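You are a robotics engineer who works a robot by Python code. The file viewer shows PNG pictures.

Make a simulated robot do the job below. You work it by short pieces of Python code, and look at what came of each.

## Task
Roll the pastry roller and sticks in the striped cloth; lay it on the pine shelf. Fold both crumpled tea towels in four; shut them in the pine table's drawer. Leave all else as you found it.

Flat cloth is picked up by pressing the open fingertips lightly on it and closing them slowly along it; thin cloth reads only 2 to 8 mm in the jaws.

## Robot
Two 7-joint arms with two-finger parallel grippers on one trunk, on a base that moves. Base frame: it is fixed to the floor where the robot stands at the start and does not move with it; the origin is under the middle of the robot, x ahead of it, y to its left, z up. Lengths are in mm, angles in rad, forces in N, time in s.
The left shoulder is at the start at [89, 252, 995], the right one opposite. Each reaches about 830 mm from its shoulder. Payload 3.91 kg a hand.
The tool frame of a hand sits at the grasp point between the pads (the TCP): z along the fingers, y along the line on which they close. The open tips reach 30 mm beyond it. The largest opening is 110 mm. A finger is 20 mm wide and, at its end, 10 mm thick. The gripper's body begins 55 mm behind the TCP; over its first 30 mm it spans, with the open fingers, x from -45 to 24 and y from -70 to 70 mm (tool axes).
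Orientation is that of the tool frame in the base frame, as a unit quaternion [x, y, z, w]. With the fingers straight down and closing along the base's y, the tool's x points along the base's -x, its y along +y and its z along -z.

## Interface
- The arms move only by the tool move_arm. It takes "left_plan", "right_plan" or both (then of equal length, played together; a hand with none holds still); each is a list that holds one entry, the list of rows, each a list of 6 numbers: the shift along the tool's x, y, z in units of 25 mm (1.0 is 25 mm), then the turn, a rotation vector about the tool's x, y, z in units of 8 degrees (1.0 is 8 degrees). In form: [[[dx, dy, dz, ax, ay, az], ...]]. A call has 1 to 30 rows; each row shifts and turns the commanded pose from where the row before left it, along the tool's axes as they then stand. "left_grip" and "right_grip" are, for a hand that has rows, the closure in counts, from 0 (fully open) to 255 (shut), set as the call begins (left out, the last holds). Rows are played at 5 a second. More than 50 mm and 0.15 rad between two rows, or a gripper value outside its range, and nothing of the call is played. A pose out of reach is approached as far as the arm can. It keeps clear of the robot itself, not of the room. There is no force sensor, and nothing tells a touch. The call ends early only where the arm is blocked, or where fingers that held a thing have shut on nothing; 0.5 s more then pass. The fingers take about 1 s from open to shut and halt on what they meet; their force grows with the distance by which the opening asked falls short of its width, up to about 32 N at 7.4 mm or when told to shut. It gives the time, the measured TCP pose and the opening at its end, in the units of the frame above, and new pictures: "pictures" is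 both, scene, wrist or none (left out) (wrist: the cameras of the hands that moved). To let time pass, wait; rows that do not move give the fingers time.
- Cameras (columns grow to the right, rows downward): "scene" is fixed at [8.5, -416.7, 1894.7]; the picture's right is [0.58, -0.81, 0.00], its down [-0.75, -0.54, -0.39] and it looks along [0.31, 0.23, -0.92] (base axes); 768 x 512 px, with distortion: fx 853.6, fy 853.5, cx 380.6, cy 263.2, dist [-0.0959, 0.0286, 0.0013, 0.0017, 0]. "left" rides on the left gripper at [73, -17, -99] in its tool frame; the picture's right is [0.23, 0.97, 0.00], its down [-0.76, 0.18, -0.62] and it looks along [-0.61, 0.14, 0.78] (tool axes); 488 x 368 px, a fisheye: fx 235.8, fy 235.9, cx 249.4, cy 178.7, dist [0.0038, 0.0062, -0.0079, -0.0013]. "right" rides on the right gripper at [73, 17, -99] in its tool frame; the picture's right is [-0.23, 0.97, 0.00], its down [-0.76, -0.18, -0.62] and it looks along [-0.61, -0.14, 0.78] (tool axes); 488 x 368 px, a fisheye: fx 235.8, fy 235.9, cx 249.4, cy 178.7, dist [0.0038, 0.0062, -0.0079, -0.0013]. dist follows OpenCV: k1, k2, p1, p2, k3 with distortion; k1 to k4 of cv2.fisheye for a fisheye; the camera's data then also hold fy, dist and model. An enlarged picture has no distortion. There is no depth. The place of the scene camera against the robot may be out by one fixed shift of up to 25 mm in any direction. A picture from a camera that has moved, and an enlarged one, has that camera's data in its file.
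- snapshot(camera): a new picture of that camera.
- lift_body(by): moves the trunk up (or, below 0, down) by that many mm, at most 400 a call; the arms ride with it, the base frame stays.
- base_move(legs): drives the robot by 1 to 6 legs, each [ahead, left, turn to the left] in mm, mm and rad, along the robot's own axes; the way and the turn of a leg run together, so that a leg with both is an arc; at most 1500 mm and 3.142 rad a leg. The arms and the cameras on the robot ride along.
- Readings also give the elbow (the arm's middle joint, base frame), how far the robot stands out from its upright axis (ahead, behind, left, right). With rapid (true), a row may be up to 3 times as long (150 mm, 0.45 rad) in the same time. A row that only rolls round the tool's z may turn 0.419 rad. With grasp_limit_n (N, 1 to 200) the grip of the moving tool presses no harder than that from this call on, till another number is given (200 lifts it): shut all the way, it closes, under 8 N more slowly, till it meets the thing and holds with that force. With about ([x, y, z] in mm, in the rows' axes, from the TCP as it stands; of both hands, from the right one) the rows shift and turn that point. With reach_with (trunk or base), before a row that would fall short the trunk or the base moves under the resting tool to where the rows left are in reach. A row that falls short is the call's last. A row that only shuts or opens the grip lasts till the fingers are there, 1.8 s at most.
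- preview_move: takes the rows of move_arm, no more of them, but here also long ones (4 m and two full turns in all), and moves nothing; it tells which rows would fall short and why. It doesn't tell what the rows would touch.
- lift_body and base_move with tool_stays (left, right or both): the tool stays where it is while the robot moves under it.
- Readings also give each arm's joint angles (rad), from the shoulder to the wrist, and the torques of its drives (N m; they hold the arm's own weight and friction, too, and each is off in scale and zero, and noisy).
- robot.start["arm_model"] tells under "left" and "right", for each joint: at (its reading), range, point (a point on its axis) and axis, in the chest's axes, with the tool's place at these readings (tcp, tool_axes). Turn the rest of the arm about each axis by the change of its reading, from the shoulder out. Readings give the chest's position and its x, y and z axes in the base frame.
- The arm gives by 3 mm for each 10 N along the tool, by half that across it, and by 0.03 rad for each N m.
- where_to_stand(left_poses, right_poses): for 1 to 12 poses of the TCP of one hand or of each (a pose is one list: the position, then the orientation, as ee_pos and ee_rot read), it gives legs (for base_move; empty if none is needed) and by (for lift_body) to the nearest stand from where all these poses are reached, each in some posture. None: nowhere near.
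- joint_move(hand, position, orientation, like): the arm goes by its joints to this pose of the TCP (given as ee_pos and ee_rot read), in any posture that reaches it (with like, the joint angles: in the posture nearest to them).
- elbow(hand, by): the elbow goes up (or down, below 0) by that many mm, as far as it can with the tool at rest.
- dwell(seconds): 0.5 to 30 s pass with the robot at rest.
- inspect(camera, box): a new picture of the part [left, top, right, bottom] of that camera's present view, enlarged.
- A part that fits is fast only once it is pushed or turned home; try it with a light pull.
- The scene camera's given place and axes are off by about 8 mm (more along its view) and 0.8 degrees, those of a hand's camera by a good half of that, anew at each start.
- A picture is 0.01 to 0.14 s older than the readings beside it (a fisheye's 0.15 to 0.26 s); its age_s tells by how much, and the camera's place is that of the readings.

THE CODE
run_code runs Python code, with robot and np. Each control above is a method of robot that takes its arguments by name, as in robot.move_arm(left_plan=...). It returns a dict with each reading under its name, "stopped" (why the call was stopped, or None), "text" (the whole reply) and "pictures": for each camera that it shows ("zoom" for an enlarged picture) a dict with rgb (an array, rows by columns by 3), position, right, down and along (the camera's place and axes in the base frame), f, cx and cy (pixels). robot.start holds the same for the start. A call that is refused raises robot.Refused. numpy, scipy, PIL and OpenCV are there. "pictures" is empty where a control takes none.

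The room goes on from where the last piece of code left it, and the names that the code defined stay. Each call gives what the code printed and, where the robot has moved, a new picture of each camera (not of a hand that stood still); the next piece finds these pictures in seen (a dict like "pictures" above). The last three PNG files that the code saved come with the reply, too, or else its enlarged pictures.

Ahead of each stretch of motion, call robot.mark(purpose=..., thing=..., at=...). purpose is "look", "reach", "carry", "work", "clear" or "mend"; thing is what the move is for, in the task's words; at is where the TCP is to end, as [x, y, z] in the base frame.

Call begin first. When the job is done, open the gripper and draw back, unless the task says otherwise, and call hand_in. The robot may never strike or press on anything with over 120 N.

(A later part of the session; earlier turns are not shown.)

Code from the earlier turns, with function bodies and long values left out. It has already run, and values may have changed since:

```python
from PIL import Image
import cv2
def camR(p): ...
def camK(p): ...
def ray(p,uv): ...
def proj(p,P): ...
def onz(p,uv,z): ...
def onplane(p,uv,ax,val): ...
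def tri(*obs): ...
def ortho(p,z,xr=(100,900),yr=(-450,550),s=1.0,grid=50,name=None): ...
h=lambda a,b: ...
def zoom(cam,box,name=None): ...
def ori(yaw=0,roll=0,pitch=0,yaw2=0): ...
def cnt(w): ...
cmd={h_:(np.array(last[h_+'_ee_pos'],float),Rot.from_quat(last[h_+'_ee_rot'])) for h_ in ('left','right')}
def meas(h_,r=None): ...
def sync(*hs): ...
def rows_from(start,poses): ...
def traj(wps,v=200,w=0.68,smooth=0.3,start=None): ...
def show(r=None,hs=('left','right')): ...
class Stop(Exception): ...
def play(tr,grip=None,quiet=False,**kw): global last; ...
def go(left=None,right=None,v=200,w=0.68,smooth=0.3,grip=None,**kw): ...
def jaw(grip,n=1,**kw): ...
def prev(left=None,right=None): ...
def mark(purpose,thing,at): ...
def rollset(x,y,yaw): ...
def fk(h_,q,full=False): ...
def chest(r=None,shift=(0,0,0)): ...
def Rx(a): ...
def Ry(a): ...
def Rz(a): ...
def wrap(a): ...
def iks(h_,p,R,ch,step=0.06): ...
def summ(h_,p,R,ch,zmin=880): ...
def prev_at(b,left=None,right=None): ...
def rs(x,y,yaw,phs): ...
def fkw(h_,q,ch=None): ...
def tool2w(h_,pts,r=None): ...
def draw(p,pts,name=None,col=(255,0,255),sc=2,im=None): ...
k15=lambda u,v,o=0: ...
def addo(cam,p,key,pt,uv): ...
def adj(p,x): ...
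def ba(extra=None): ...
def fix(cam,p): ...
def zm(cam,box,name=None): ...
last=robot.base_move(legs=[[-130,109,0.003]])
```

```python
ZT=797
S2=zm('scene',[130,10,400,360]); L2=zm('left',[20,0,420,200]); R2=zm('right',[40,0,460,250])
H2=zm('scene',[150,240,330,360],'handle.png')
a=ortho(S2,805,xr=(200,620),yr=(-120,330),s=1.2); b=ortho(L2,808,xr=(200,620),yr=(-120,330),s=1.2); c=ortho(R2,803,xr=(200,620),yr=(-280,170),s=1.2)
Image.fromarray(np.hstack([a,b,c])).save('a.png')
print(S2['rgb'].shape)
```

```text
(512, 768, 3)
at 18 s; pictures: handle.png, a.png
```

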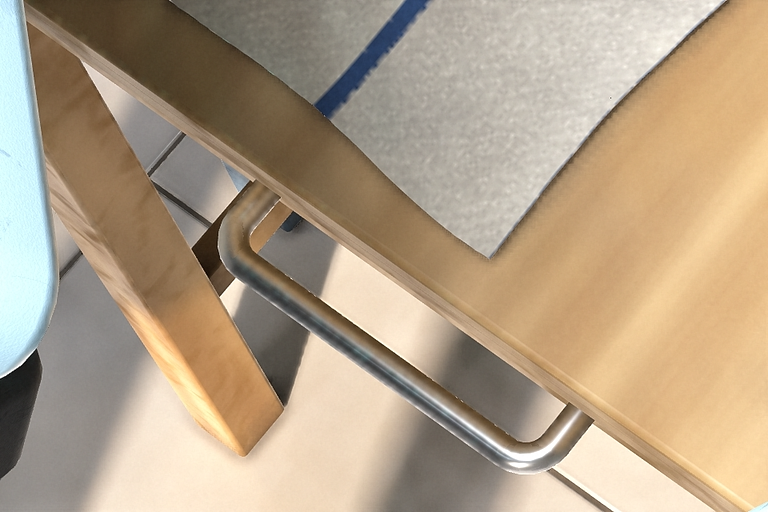

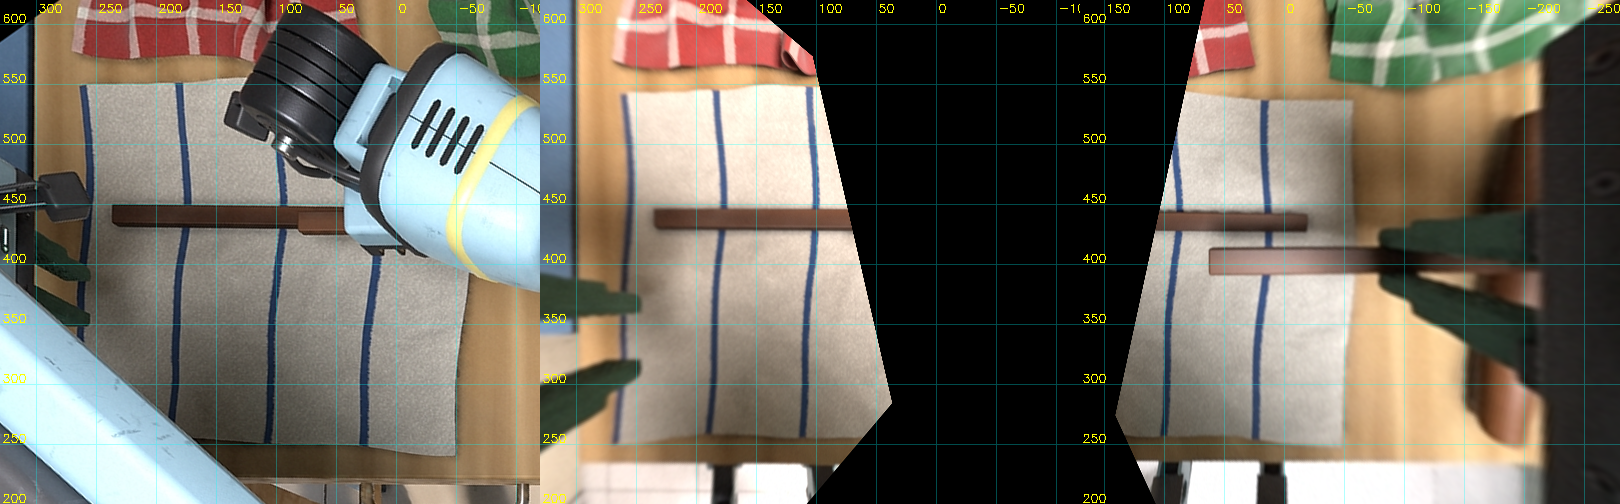

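```python
mark('carry','sticks',(407.5,130,828))
go(left=[((440,330,905),ori(90)),((470,350,900),ori(90)),None,None],
   right=[((409,40,880),ori(-90)),((407.5,130,862),ori(-90)),((407.5,130,840),ori(-90)),((407.5,130,828),ori(-90))],v=[200,180,90,35]);
```

```text
left: pos [469.7 349.4 899.3] err [-0.3 -0.6 -0.7] rot err [ 0.2 -0.1 -0.2] w 24.1 elbow [225.1, 537.0, 1082.1]
     q [2.534, 0.641, -1.815, 1.431, -1.306, 1.571, -0.824] tq [19.45, -0.58, 8.94, -1.75, 0.01, -0.06, 0.12]
  right: pos [407.6 130.4 828.1] err [0.1 0.4 0.1] rot err [ 0.  -0.2  0.2] w 15.1 elbow [289.0, -153.0, 1048.9]
     q [2.377, 0.122, -1.745, 1.414, -1.374, 1.449, -0.3] tq [18.16, 1.37, 8.98, -2.54, -0.07, 0.03, -0.05]
  t 20.2 stopped None chest [-58.7, 106.8, 1006.9] base [-134.7, 104.9, 0.007]
at 20 s; pictures: scene, right, left
```

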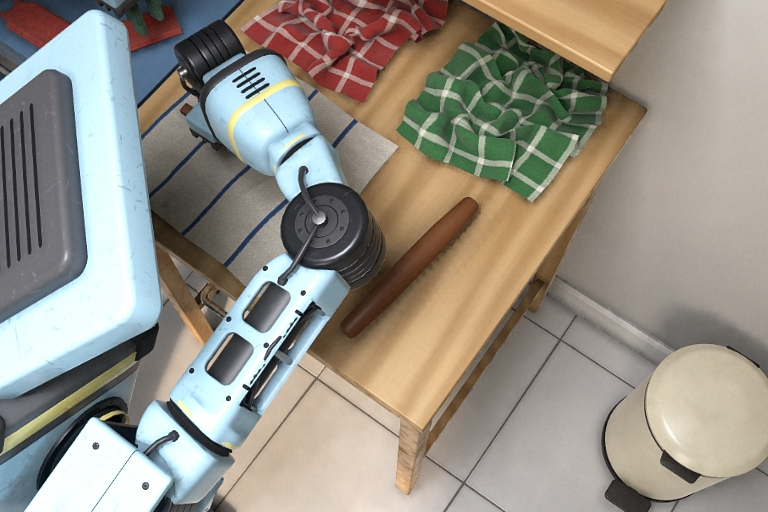

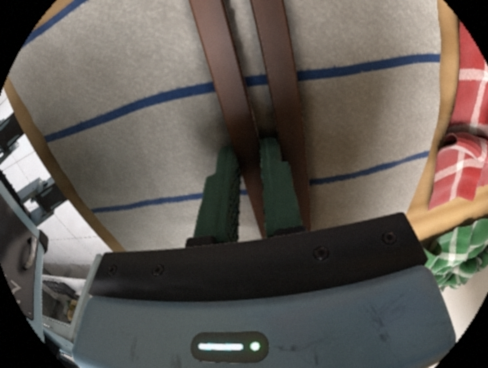

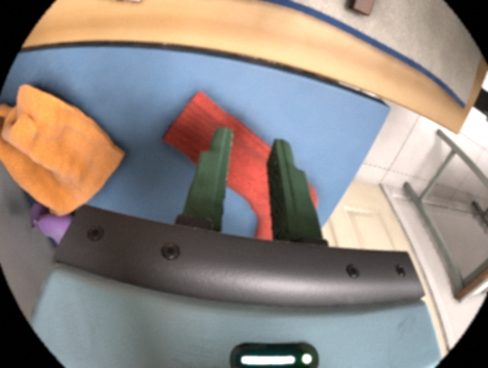

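```python
R3=zm('right',[130,0,400,240])
mark('clear','sticks',(407.5,128,875))
jaw({'right':19.5},quiet=True)
go(right=[((407.5,130,850),None)],v=100,smooth=0.1,quiet=True)
mark('reach','pastry roller',(398,-186,833))
go(right=[((406,110,880),None),((398,-186,885),ori(-6.4))],v=[200,220],grip={'right':62})
R4=zm('right',[60,0,440,240])
a=ortho(R3,806,xr=(340,500),yr=(-40,260),s=2.5); b=ortho(R4,813,xr=(240,560),yr=(-300,-80),s=1.25)
Image.fromarray(np.hstack([a,b])).save('a.png')
```

```text
right: pos [ 397.1 -185.4  884.6] err [-0.9  0.6 -0.4] rot err [ 0.   0.1 -0.3] w 61.9 elbow [173.9, -395.9, 1045.1]
     q [2.442, 0.949, -1.656, 1.792, -1.407, 1.649, -2.175] tq [14.43, -1.97, 9.27, -2.44, -0.06, 0.06, -0.09]
  t 24.9 stopped None chest [-58.8, 106.8, 1007.1] base [-134.7, 104.9, 0.007]
at 25 s; pictures: scene, right, a.png
```

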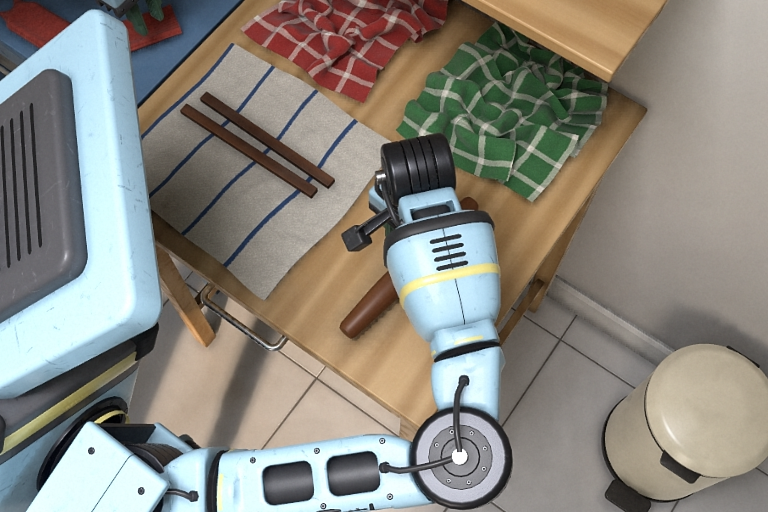

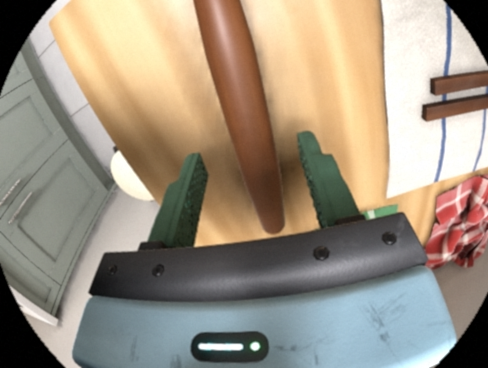

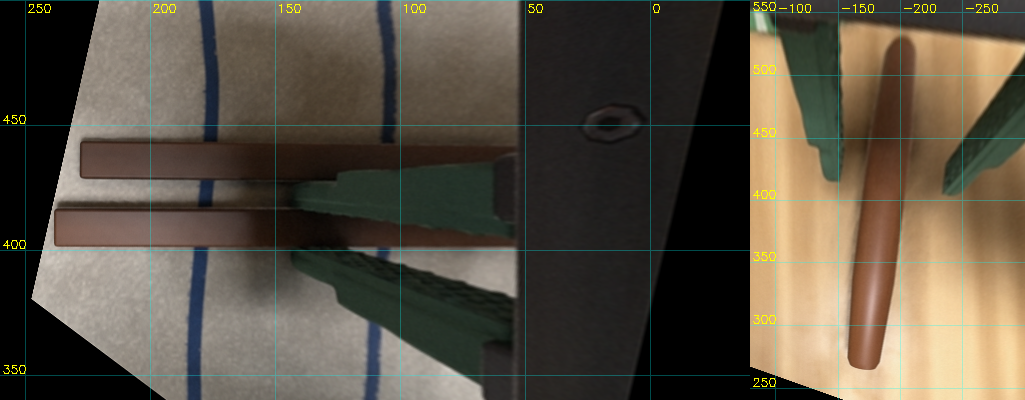

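```python
S3=zm('scene',[130,10,410,320])
ortho(S3,798,xr=(200,620),yr=(-120,330),s=2,name='a.png')
go(right=[((397.5,-186,833),ori(-6.6))],v=110,quiet=True)
jaw({'right':0},grasp_limit_n=22)
mark('carry','pastry roller',(422,109,845))
go(right=[((398,-180,885),ori(-10)),((421.5,109,880),ori(-90)),((421.5,109,858),ori(-90))],v=[140,200,90]);
```

```text
right: pos [ 397.2 -185.7  832.1] err [-0.3  0.3 -0.9] rot err [ 0.1  0.1 -0.1] w 34.0 elbow [173.9, -398.9, 1023.1]
     q [2.344, 0.963, -1.681, 1.82, -1.487, 1.559, -2.168] tq [14.64, -0.95, 9.35, -1.68, -0.02, 0.08, -0.02]
  t 27.7 stopped None chest [-58.8, 106.8, 1007.1] base [-134.7, 104.9, 0.007]
  right: pos [421.2 110.1 857.3] err [-0.3  1.1 -0.7] rot err [-0.1 -0.1 -0. ] w 34.0 elbow [286.1, -166.9, 1062.1]
     q [2.414, 0.162, -1.719, 1.393, -1.344, 1.501, -0.358] tq [18.69, 1.78, 9.22, -2.53, -0.14, -0.03, -0.02]
  t 31.1 stopped None chest [-58.8, 106.9, 1007.3] base [-134.7, 104.9, 0.007]
at 31 s; pictures: scene, right, a.png
```

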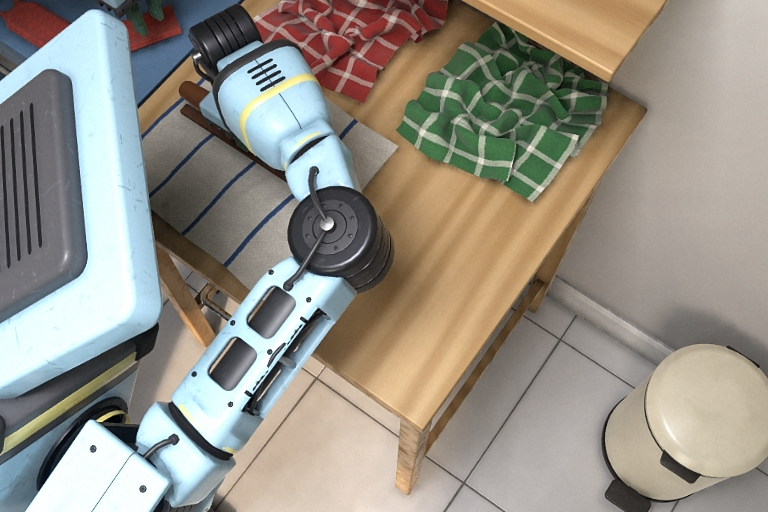

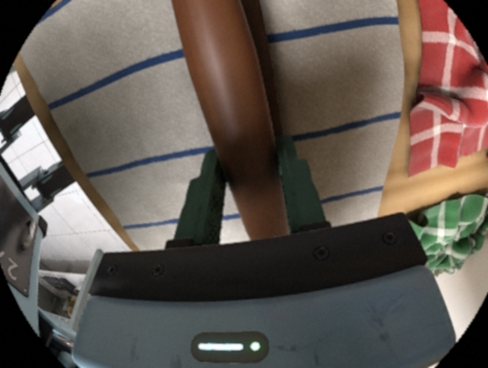

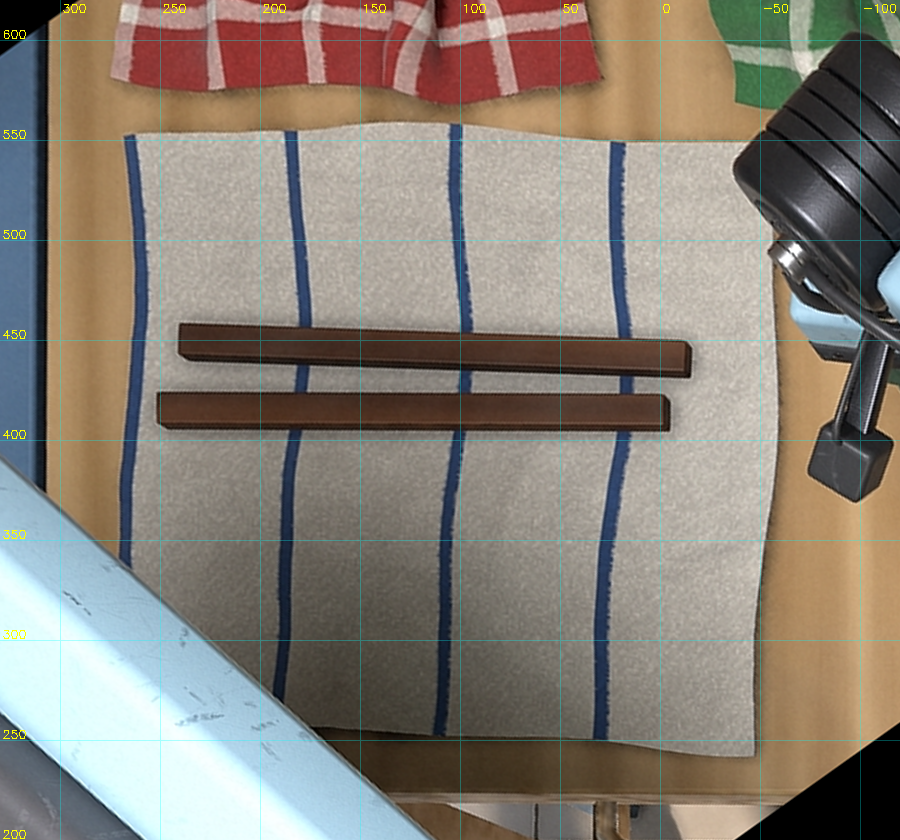

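```python
go(right=[((422.5,105,848),ori(-90.5)),((422.5,105,842),ori(-90.5))],v=[50,25]);
```

```text
right: pos [422.2 105.2 841.5] err [-0.3  0.2 -0.5] rot err [-0.2  0.   0.1] w 34.0 elbow [286.8, -171.1, 1054.0]
     q [2.389, 0.176, -1.733, 1.407, -1.365, 1.478, -0.349] tq [19.32, 1.82, 9.47, -2.48, -0.1, -0.03, 0.0]
  t 32.0 stopped None chest [-58.7, 106.9, 1007.3] base [-134.7, 104.9, 0.007]
at 32 s; pictures: scene, right
```

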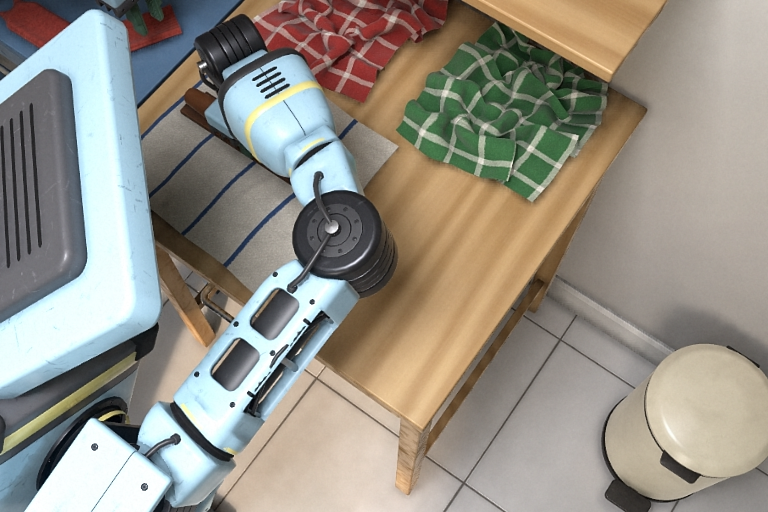

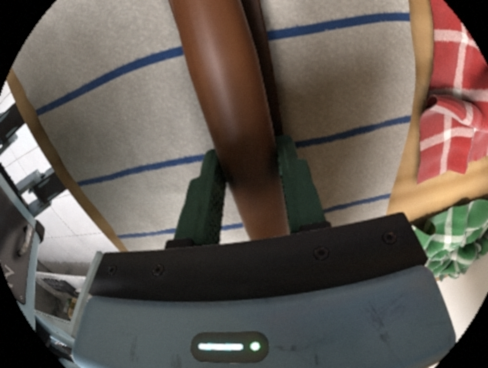

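```python
go(right=[((422.5,105,839),None)],v=25,smooth=0.1)
mark('clear','pastry roller',(430,95,885))
jaw({'right':44},quiet=True)
go(right=[((422.5,105,868),None)],v=120,smooth=0.1,quiet=True)
mark('reach','striped cloth',(536,-34,826))
go(left=[((480,340,895),ori(82)),((540,244,868),ori(0))],right=[((430,95,890),ori(-82)),((536,-34,862),ori(0))],grip={'left':34,'right':34})
L5=zm('left',[90,20,420,240]); R5=zm('right',[70,20,400,240])
a=ortho(L5,803,xr=(380,620),yr=(100,320),s=3,grid=20); b=ortho(R5,796,xr=(380,620),yr=(-110,110),s=3,grid=20)
Image.fromarray(np.hstack([a,b])).save('a.png')
```

```text
right: pos [422.2 105.2 840.6] err [-0.3  0.2  1.6] rot err [-0.1 -0.1  0.1] w 34.2 elbow [286.8, -171.1, 1054.0]
     q [2.389, 0.175, -1.735, 1.407, -1.367, 1.477, -0.349] tq [17.22, 0.94, 8.34, -2.5, -0.02, 0.0, -0.03]
  t 32.5 stopped None chest [-58.9, 106.9, 1007.3] base [-134.7, 104.9, 0.007]
  left: pos [540.5 243.6 867.7] err [ 0.5 -0.4 -0.3] rot err [ 0.1  0.1 -0.1] w 34.0 elbow [282.0, 411.1, 1046.1]
     q [2.367, 0.236, -1.709, 0.923, -1.382, 1.593, -2.473] tq [23.16, 0.49, 7.3, -0.95, 0.02, 0.05, 0.12]
  right: pos [535.8 -33.9 861.2] err [-0.2  0.1 -0.8] rot err [0.2 0.  0.2] w 34.0 elbow [283.9, -212.0, 1035.0]
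     q [2.33, 0.3, -1.641, 1.007, -1.445, 1.609, -2.433] tq [20.6, -0.32, 7.54, -1.98, -0.09, -0.02, -0.04]
  t 37.4 stopped None chest [-58.6, 107.0, 1006.5] base [-134.7, 104.9, 0.007]
at 37 s; pictures: scene, right, left, a.png
```

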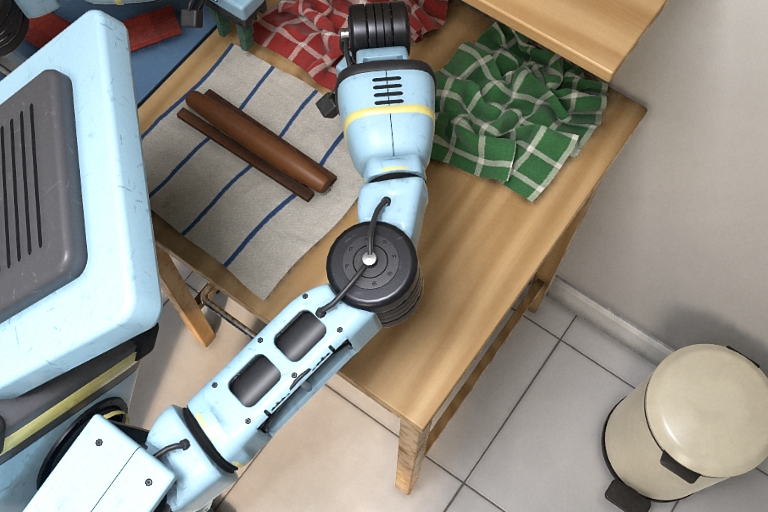

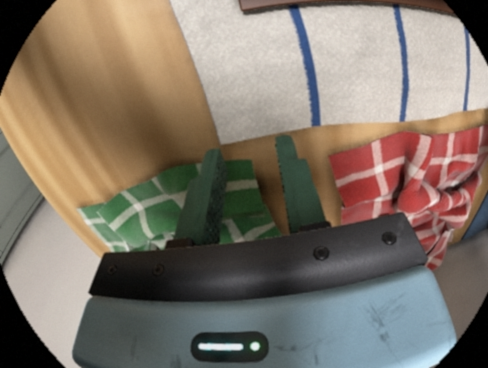

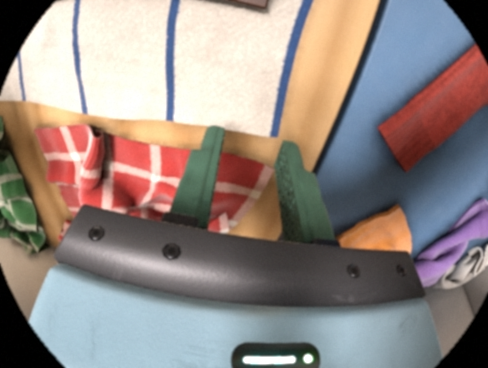

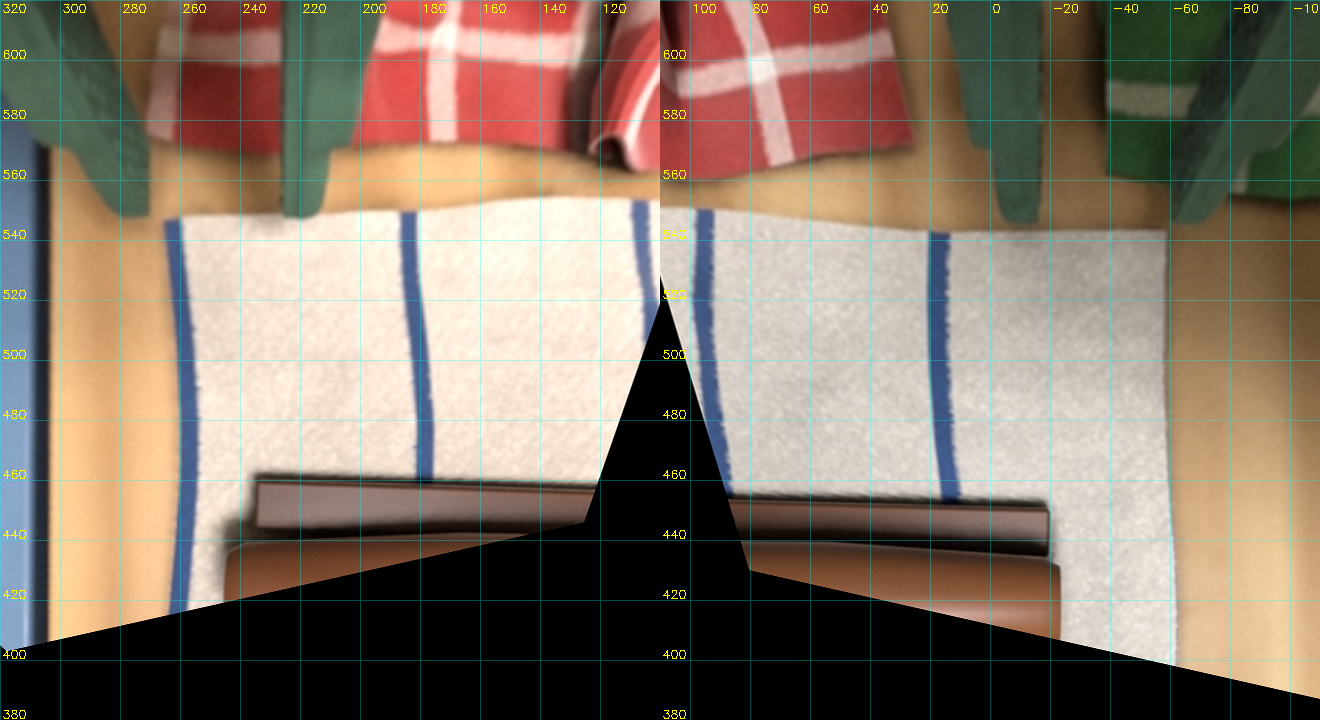

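```python
S4=zm('scene',[150,60,360,220],'s.png')
ortho(S4,808,xr=(340,580),yr=(-80,290),s=3,grid=20,name='a.png')
go(left=[((537,240,842),None),((537,240,831.5),None)],right=[((532,-33,835),None),((532,-33,824),None)],v=[90,25]);
```

```text
left: pos [537.  239.7 833.4] err [ 0.  -0.3  1.9] rot err [0.1 0.  0.1] w 34.0 elbow [283.1, 414.9, 1028.9]
     q [2.316, 0.248, -1.721, 0.969, -1.41, 1.536, -2.44] tq [20.19, 0.23, 6.32, -0.95, 0.03, -0.05, 0.03]
  right: pos [531.6 -32.6 823.9] err [-0.4  0.4 -0.1] rot err [0.1 0.  0.1] w 34.0 elbow [285.1, -218.1, 1017.0]
     q [2.274, 0.318, -1.656, 1.052, -1.477, 1.55, -2.405] tq [19.61, 0.76, 7.6, -1.34, -0.03, 0.05, 0.01]
  t 38.8 stopped None chest [-59.0, 106.8, 1006.6] base [-134.7, 104.9, 0.007]
at 39 s; pictures: scene, right, left, s.png, a.png
```

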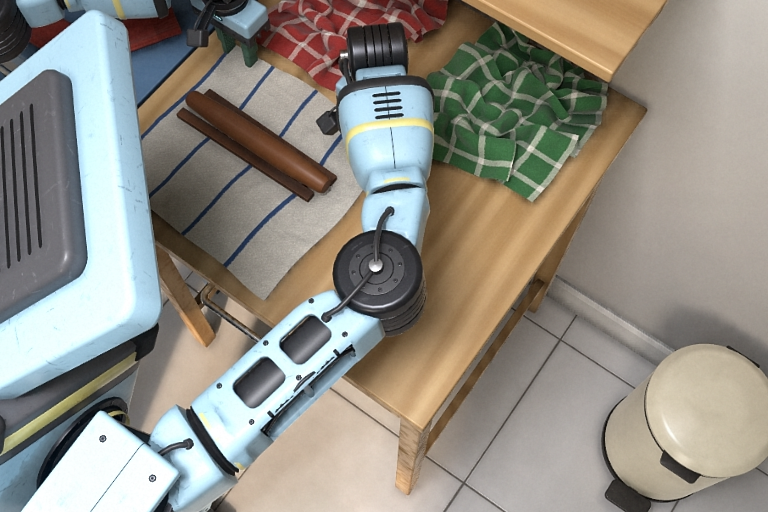

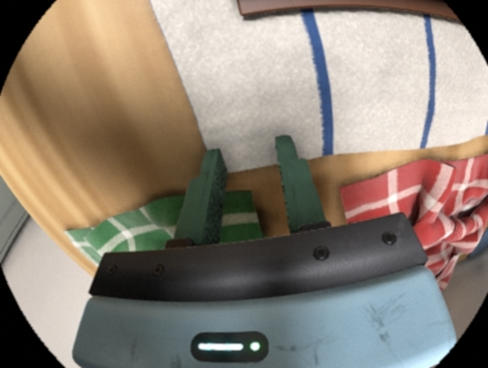

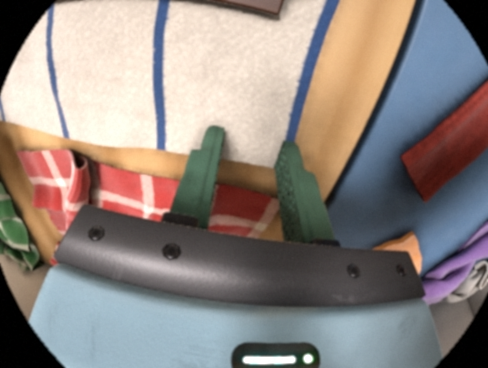

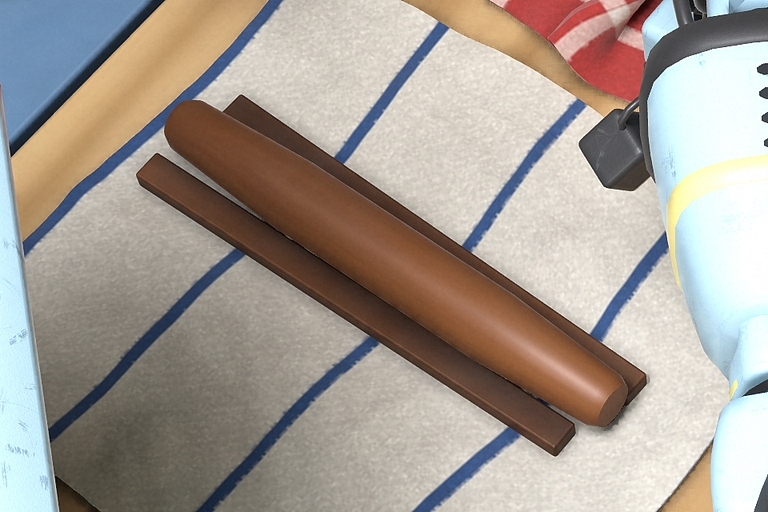

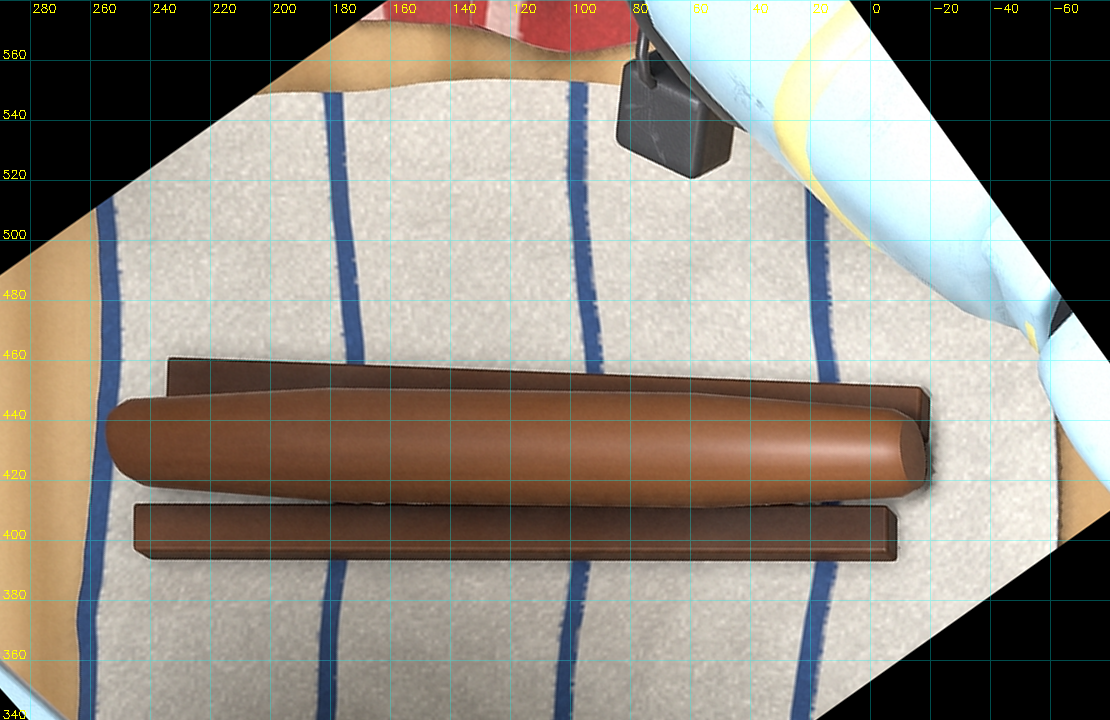

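```python
go(right=[((532,-33,821),None)],v=25,smooth=0.1)
e=meas('right')[0][2]-cmd['right'][0][2]
if e>1.0:
    go(left=[((537,228,831.5),None)],right=[((532,-21,821),None)],v=18,smooth=0.1,grip={'left':0,'right':0},grasp_limit_n=7)
```

```text
right: pos [531.5 -32.7 823.8] err [-0.5  0.3  2.8] rot err [ 0.2 -0.1  0.1] w 34.0 elbow [284.9, -218.8, 1016.9]
     q [2.272, 0.319, -1.656, 1.056, -1.478, 1.548, -2.403] tq [15.7, -0.07, 6.01, -1.43, 0.05, -0.01, -0.04]
  t 39.4 stopped None chest [-59.2, 107.1, 1006.7] base [-134.7, 104.9, 0.007]
  left: pos [536.3 228.3 833.2] err [-0.7  0.3  1.7] rot err [ 0.  -0.2  0.1] w 19.1 elbow [285.0, 406.1, 1028.2]
     q [2.314, 0.223, -1.719, 0.955, -1.41, 1.534, -2.428] tq [20.27, -0.31, 6.55, -0.21, 0.08, -0.04, 0.12]
  right: pos [531.8 -20.8 823.8] err [-0.2  0.2  2.8] rot err [ 0.1 -0.3  0.1] w 18.9 elbow [286.8, -209.1, 1016.0]
     q [2.272, 0.291, -1.655, 1.038, -1.48, 1.548, -2.391] tq [16.6, -0.07, 6.19, -0.8, 0.13, -0.19, 0.04]
  t 40.7 stopped None chest [-59.3, 107.1, 1006.7] base [-134.7, 104.9, 0.007]
at 41 s; pictures: scene, right, left
```

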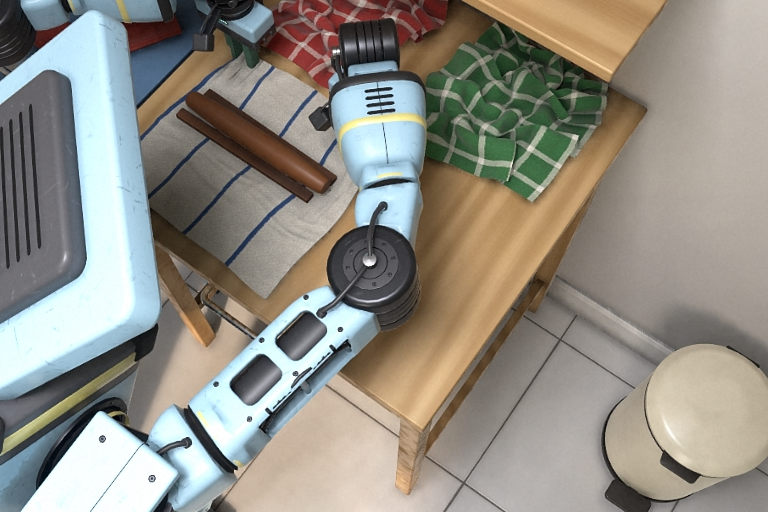

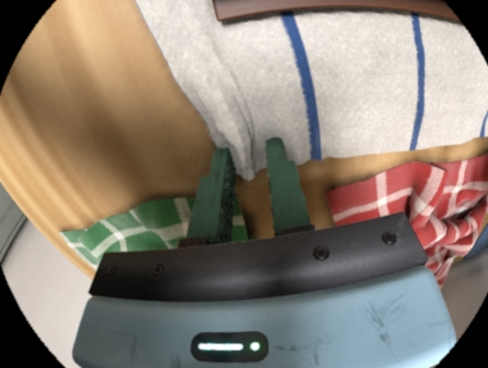

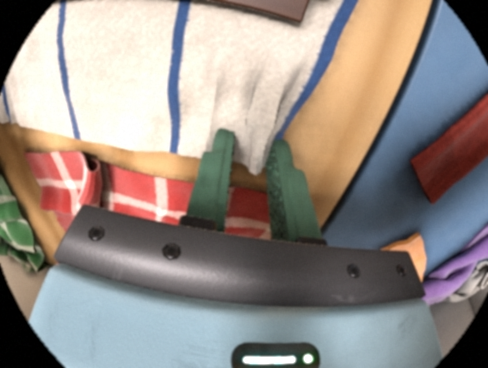

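```python
jaw({'left':0,'right':0},grasp_limit_n=12)
a=zoom('left',[170,60,340,230]); b=zoom('right',[170,60,340,230])
Image.fromarray(np.hstack([a['rgb'],b['rgb']])).save('a.png')
```

```text
left: pos [536.1 228.4 833.3] err [-0.9  0.4  1.8] rot err [-0.2 -0.1  0.1] w 6.1 elbow [284.1, 407.0, 1028.0]
     q [2.313, 0.225, -1.716, 0.955, -1.408, 1.534, -2.428] tq [20.87, 0.58, 6.03, -0.32, -0.04, -0.22, 0.11]
  right: pos [531.4 -20.6 823.8] err [-0.6  0.4  2.8] rot err [ 0.1 -0.3  0. ] w 6.1 elbow [286.8, -209.1, 1016.0]
     q [2.272, 0.291, -1.655, 1.04, -1.48, 1.546, -2.388] tq [16.57, 0.09, 6.02, -0.82, 0.06, -0.04, 0.02]
  t 41.4 stopped None chest [-59.3, 107.1, 1006.7] base [-134.7, 104.9, 0.007]
at 41 s; pictures: scene, right, left, a.png
```

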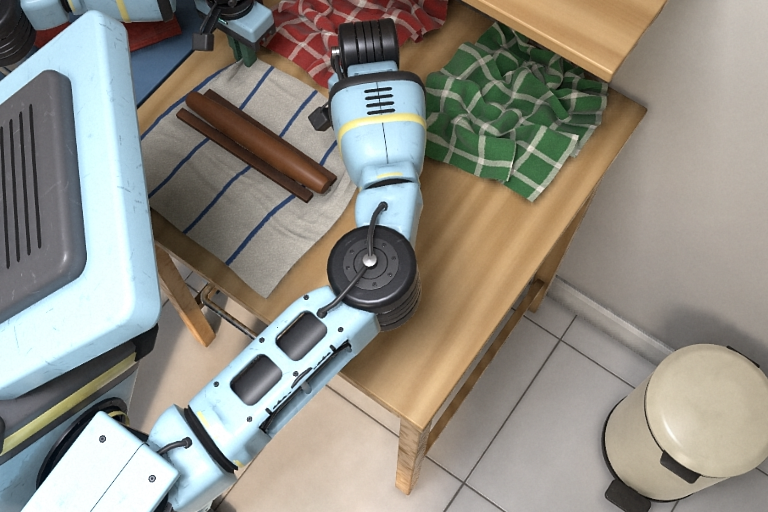

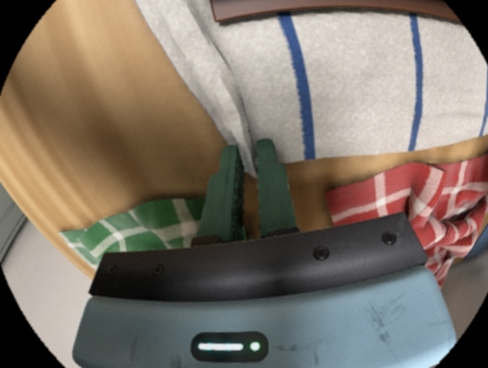

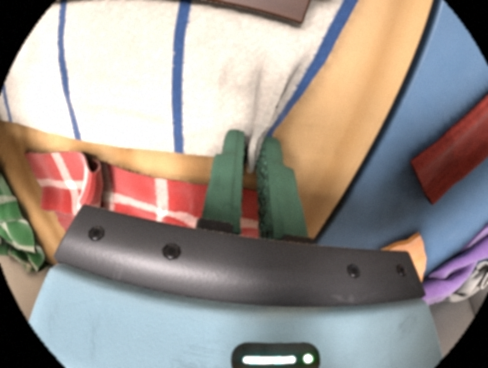

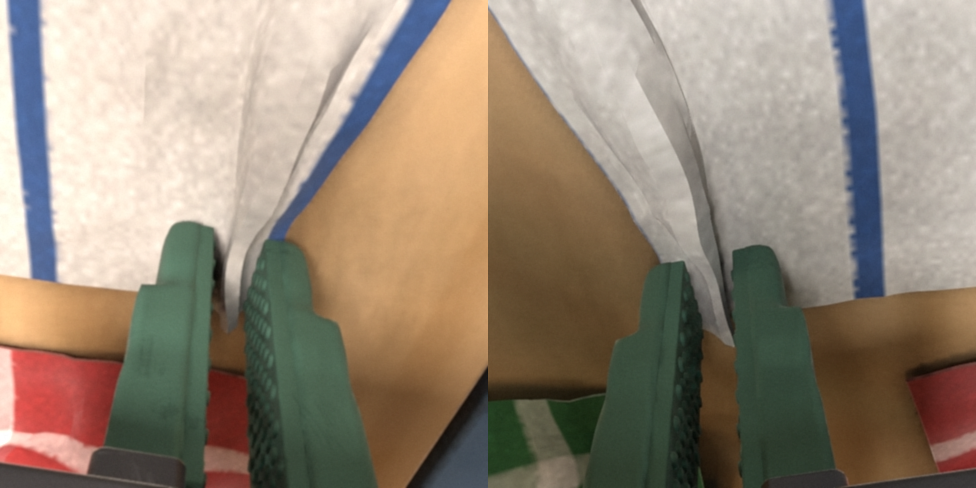

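```python
def tip(p,R,d=30): return (np.array(p,float)-R.apply([0,0,d]),R)
ZL,ZR=803.3,793.8
arc=[(0,8,0),(-12,35,5),(-45,62,15),(-90,70,27),(-130,62,38),(-155,42,45),(-163,30,47)]
Lw=[tip((536.5+dx,228,ZL+z),ori(pitch=pt)) for dx,z,pt in arc]; Rw=[tip((531.5+dx,-21,ZR+z),ori(pitch=pt)) for dx,z,pt in arc]
prev(Lw,Rw)
mark('work','striped cloth',Lw[-1][0])
go(left=Lw,right=Rw,v=[50,100,110,110,90,70,50])
S5=zm('scene',[130,50,360,250],'s.png')
a=zm('left',[40,20,420,240]); b=zm('right',[70,20,450,240])
Image.fromarray(cv2.resize(np.hstack([a['rgb'],b['rgb']]),None,fx=1.5,fy=1.5,interpolation=cv2.INTER_CUBIC)).save('a.png')
```

```text
every row is in reach
  left: pos [351.  227.9 853. ] err [-0.6 -0.1 -0.8] rot err [-0.1 -0.  -0. ] w 2.1 elbow [235.9, 522.1, 1073.0]
     q [2.503, 0.588, -1.918, 2.402, -2.332, 1.494, -1.225] tq [14.94, -0.32, 7.83, -0.57, -0.54, 0.11, 0.0]
  right: pos [346.3 -20.5 843.6] err [-0.3  0.5 -0.7] rot err [ 0.  -0.2  0. ] w 2.1 elbow [241.0, -319.0, 1042.7]
     q [2.398, 0.642, -1.857, 2.438, -2.393, 1.567, -1.26] tq [12.66, -0.65, 7.85, -1.12, -0.58, 0.33, 0.0]
  t 45.1 stopped None chest [-58.8, 106.8, 1007.1] base [-134.7, 104.9, 0.007]
at 45 s; pictures: scene, right, left, s.png, a.png
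```

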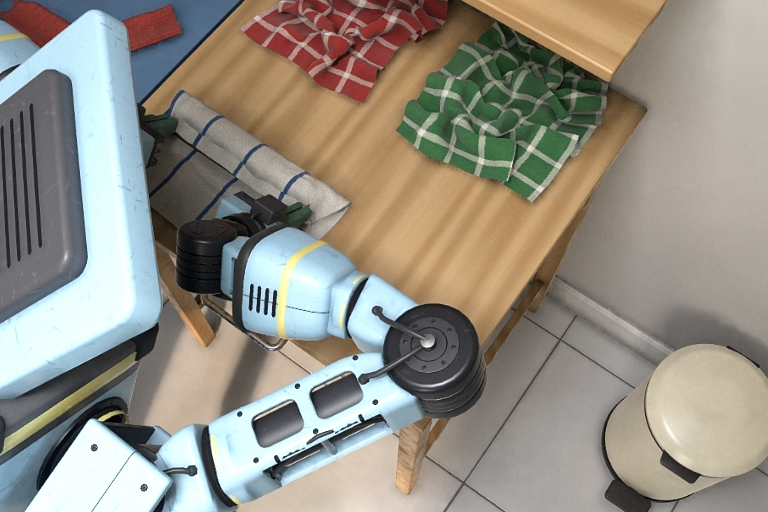

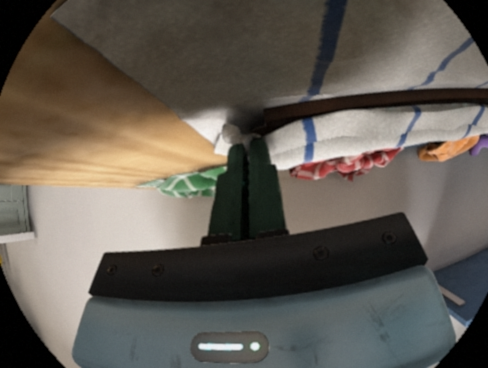

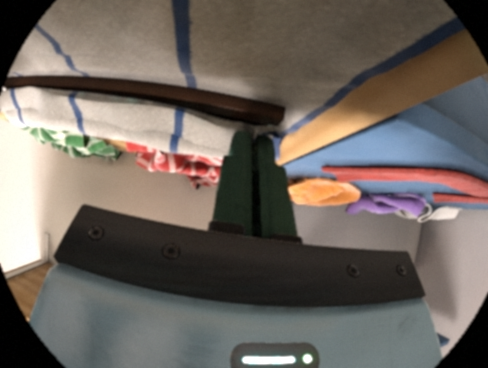

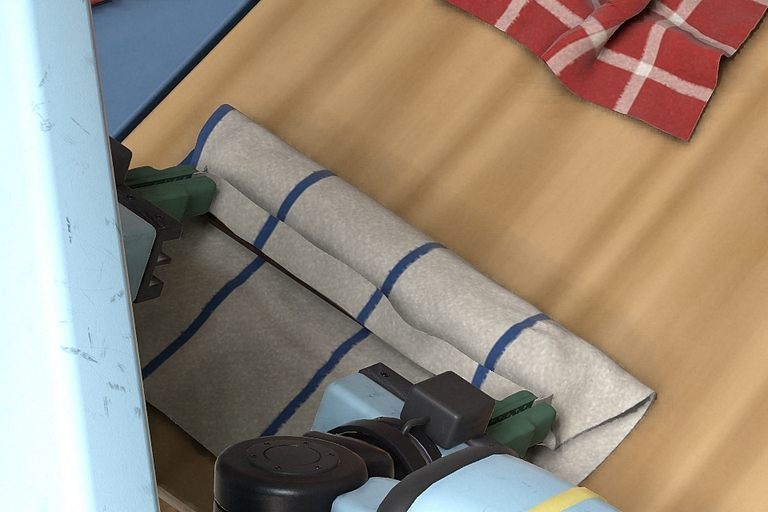

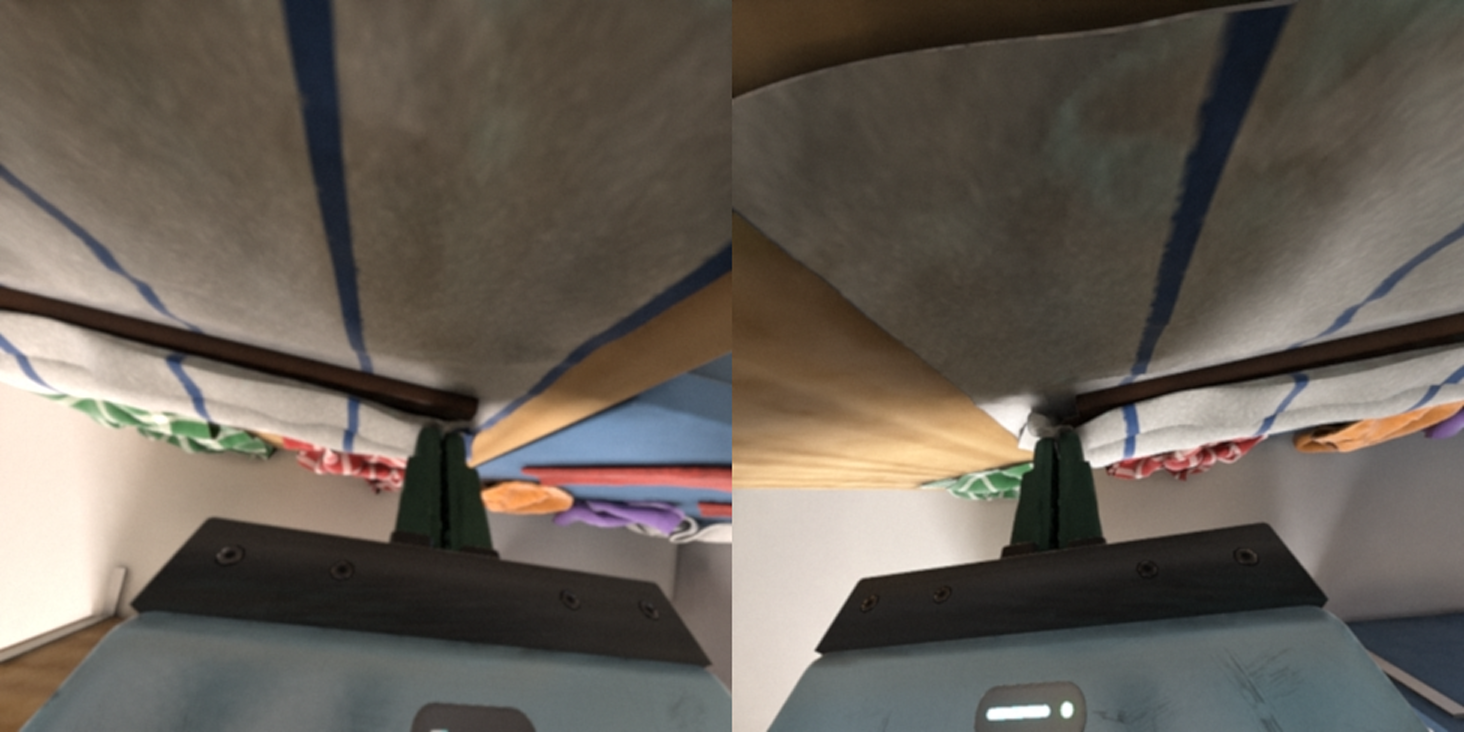

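```python
print('stick front bottom, left cam',onz(a,[k15(476,399),k15(200,334),k15(2,288)],ZL).round(0))
print('stick front bottom, right cam',onz(b,[k15(1076,396,732),k15(1300,345,732),k15(1462,315,732)],ZR).round(0))
print('near edge right cam',onz(b,[k15(735,98,732),k15(1000,40,732),k15(1290,4,732)],ZR).round(0))
ortho(S5,820,xr=(220,500),yr=(-90,300),s=3,grid=20,name='a.png');
```

```text
stick front bottom, left cam [[371. 243. 803.]
 [370. 109. 803.]
 [369.  33. 803.]]
stick front bottom, right cam [[373.  -6. 794.]
 [372. 108. 794.]
 [380. 186. 794.]]
near edge right cam [[248. -39. 794.]
 [252.  -5. 794.]
 [258.  32. 794.]]
at 45 s; pictures: a.png
```

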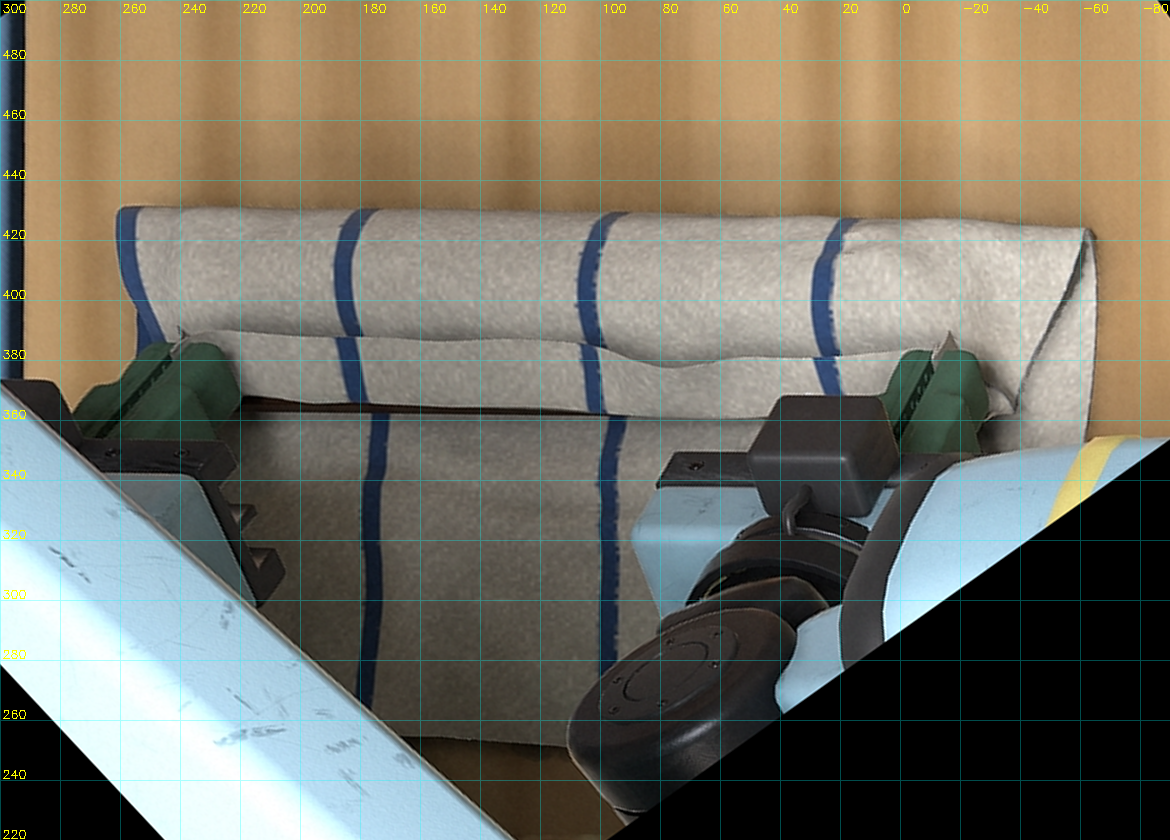

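```python
go(left=[tip((365,228,ZL+19),ori(pitch=50))],right=[tip((362,-21,ZR+19),ori(pitch=50))],v=40,quiet=True)
mark('clear','striped cloth',(340,228,870))
jaw({'left':18,'right':18},quiet=True)
go(left=[tip((342,230,ZL+22),ori(pitch=50)),tip((345,230,ZL+55),ori(pitch=38))],right=[tip((339,-23,ZR+22),ori(pitch=50)),tip((342,-23,ZR+55),ori(pitch=38))],v=[70,120])
S5=zm('scene',[130,50,360,250],'s.png')
a=zm('left',[40,20,420,240]); b=zm('right',[70,20,450,240])
Image.fromarray(cv2.resize(np.hstack([a['rgb'],b['rgb']]),None,fx=1.5,fy=1.5,interpolation=cv2.INTER_CUBIC)).save('a.png')
ortho(S5,815,xr=(220,500),yr=(-90,300),s=3,grid=20,name='b.png');
```

```text
left: pos [326.1 229.2 842.9] err [ -0.4  -0.8 -39. ] rot err [ -0.1 -12.1  -0.1] w 18.1 elbow [243.0, 515.0, 1063.1]
     q [2.468, 0.562, -1.95, 2.496, -2.436, 1.595, -1.124] tq [14.36, -0.51, 6.82, 0.26, -0.58, 0.22, 0.02]
  right: pos [326.6 -21.2 833.1] err [  3.1   1.8 -39.3] rot err [  0.1 -12.2  -0.1] w 18.1 elbow [246.1, -312.9, 1032.0]
     q [2.36, 0.621, -1.897, 2.512, -2.503, 1.651, -1.176] tq [12.97, -0.57, 7.45, -0.97, -0.7, 0.32, -0.03]
  t 50.4 stopped None chest [-58.7, 106.8, 1007.1] base [-134.7, 104.9, 0.007]
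at 50 s; pictures: scene, right, left, s.png, a.png, b.png
```

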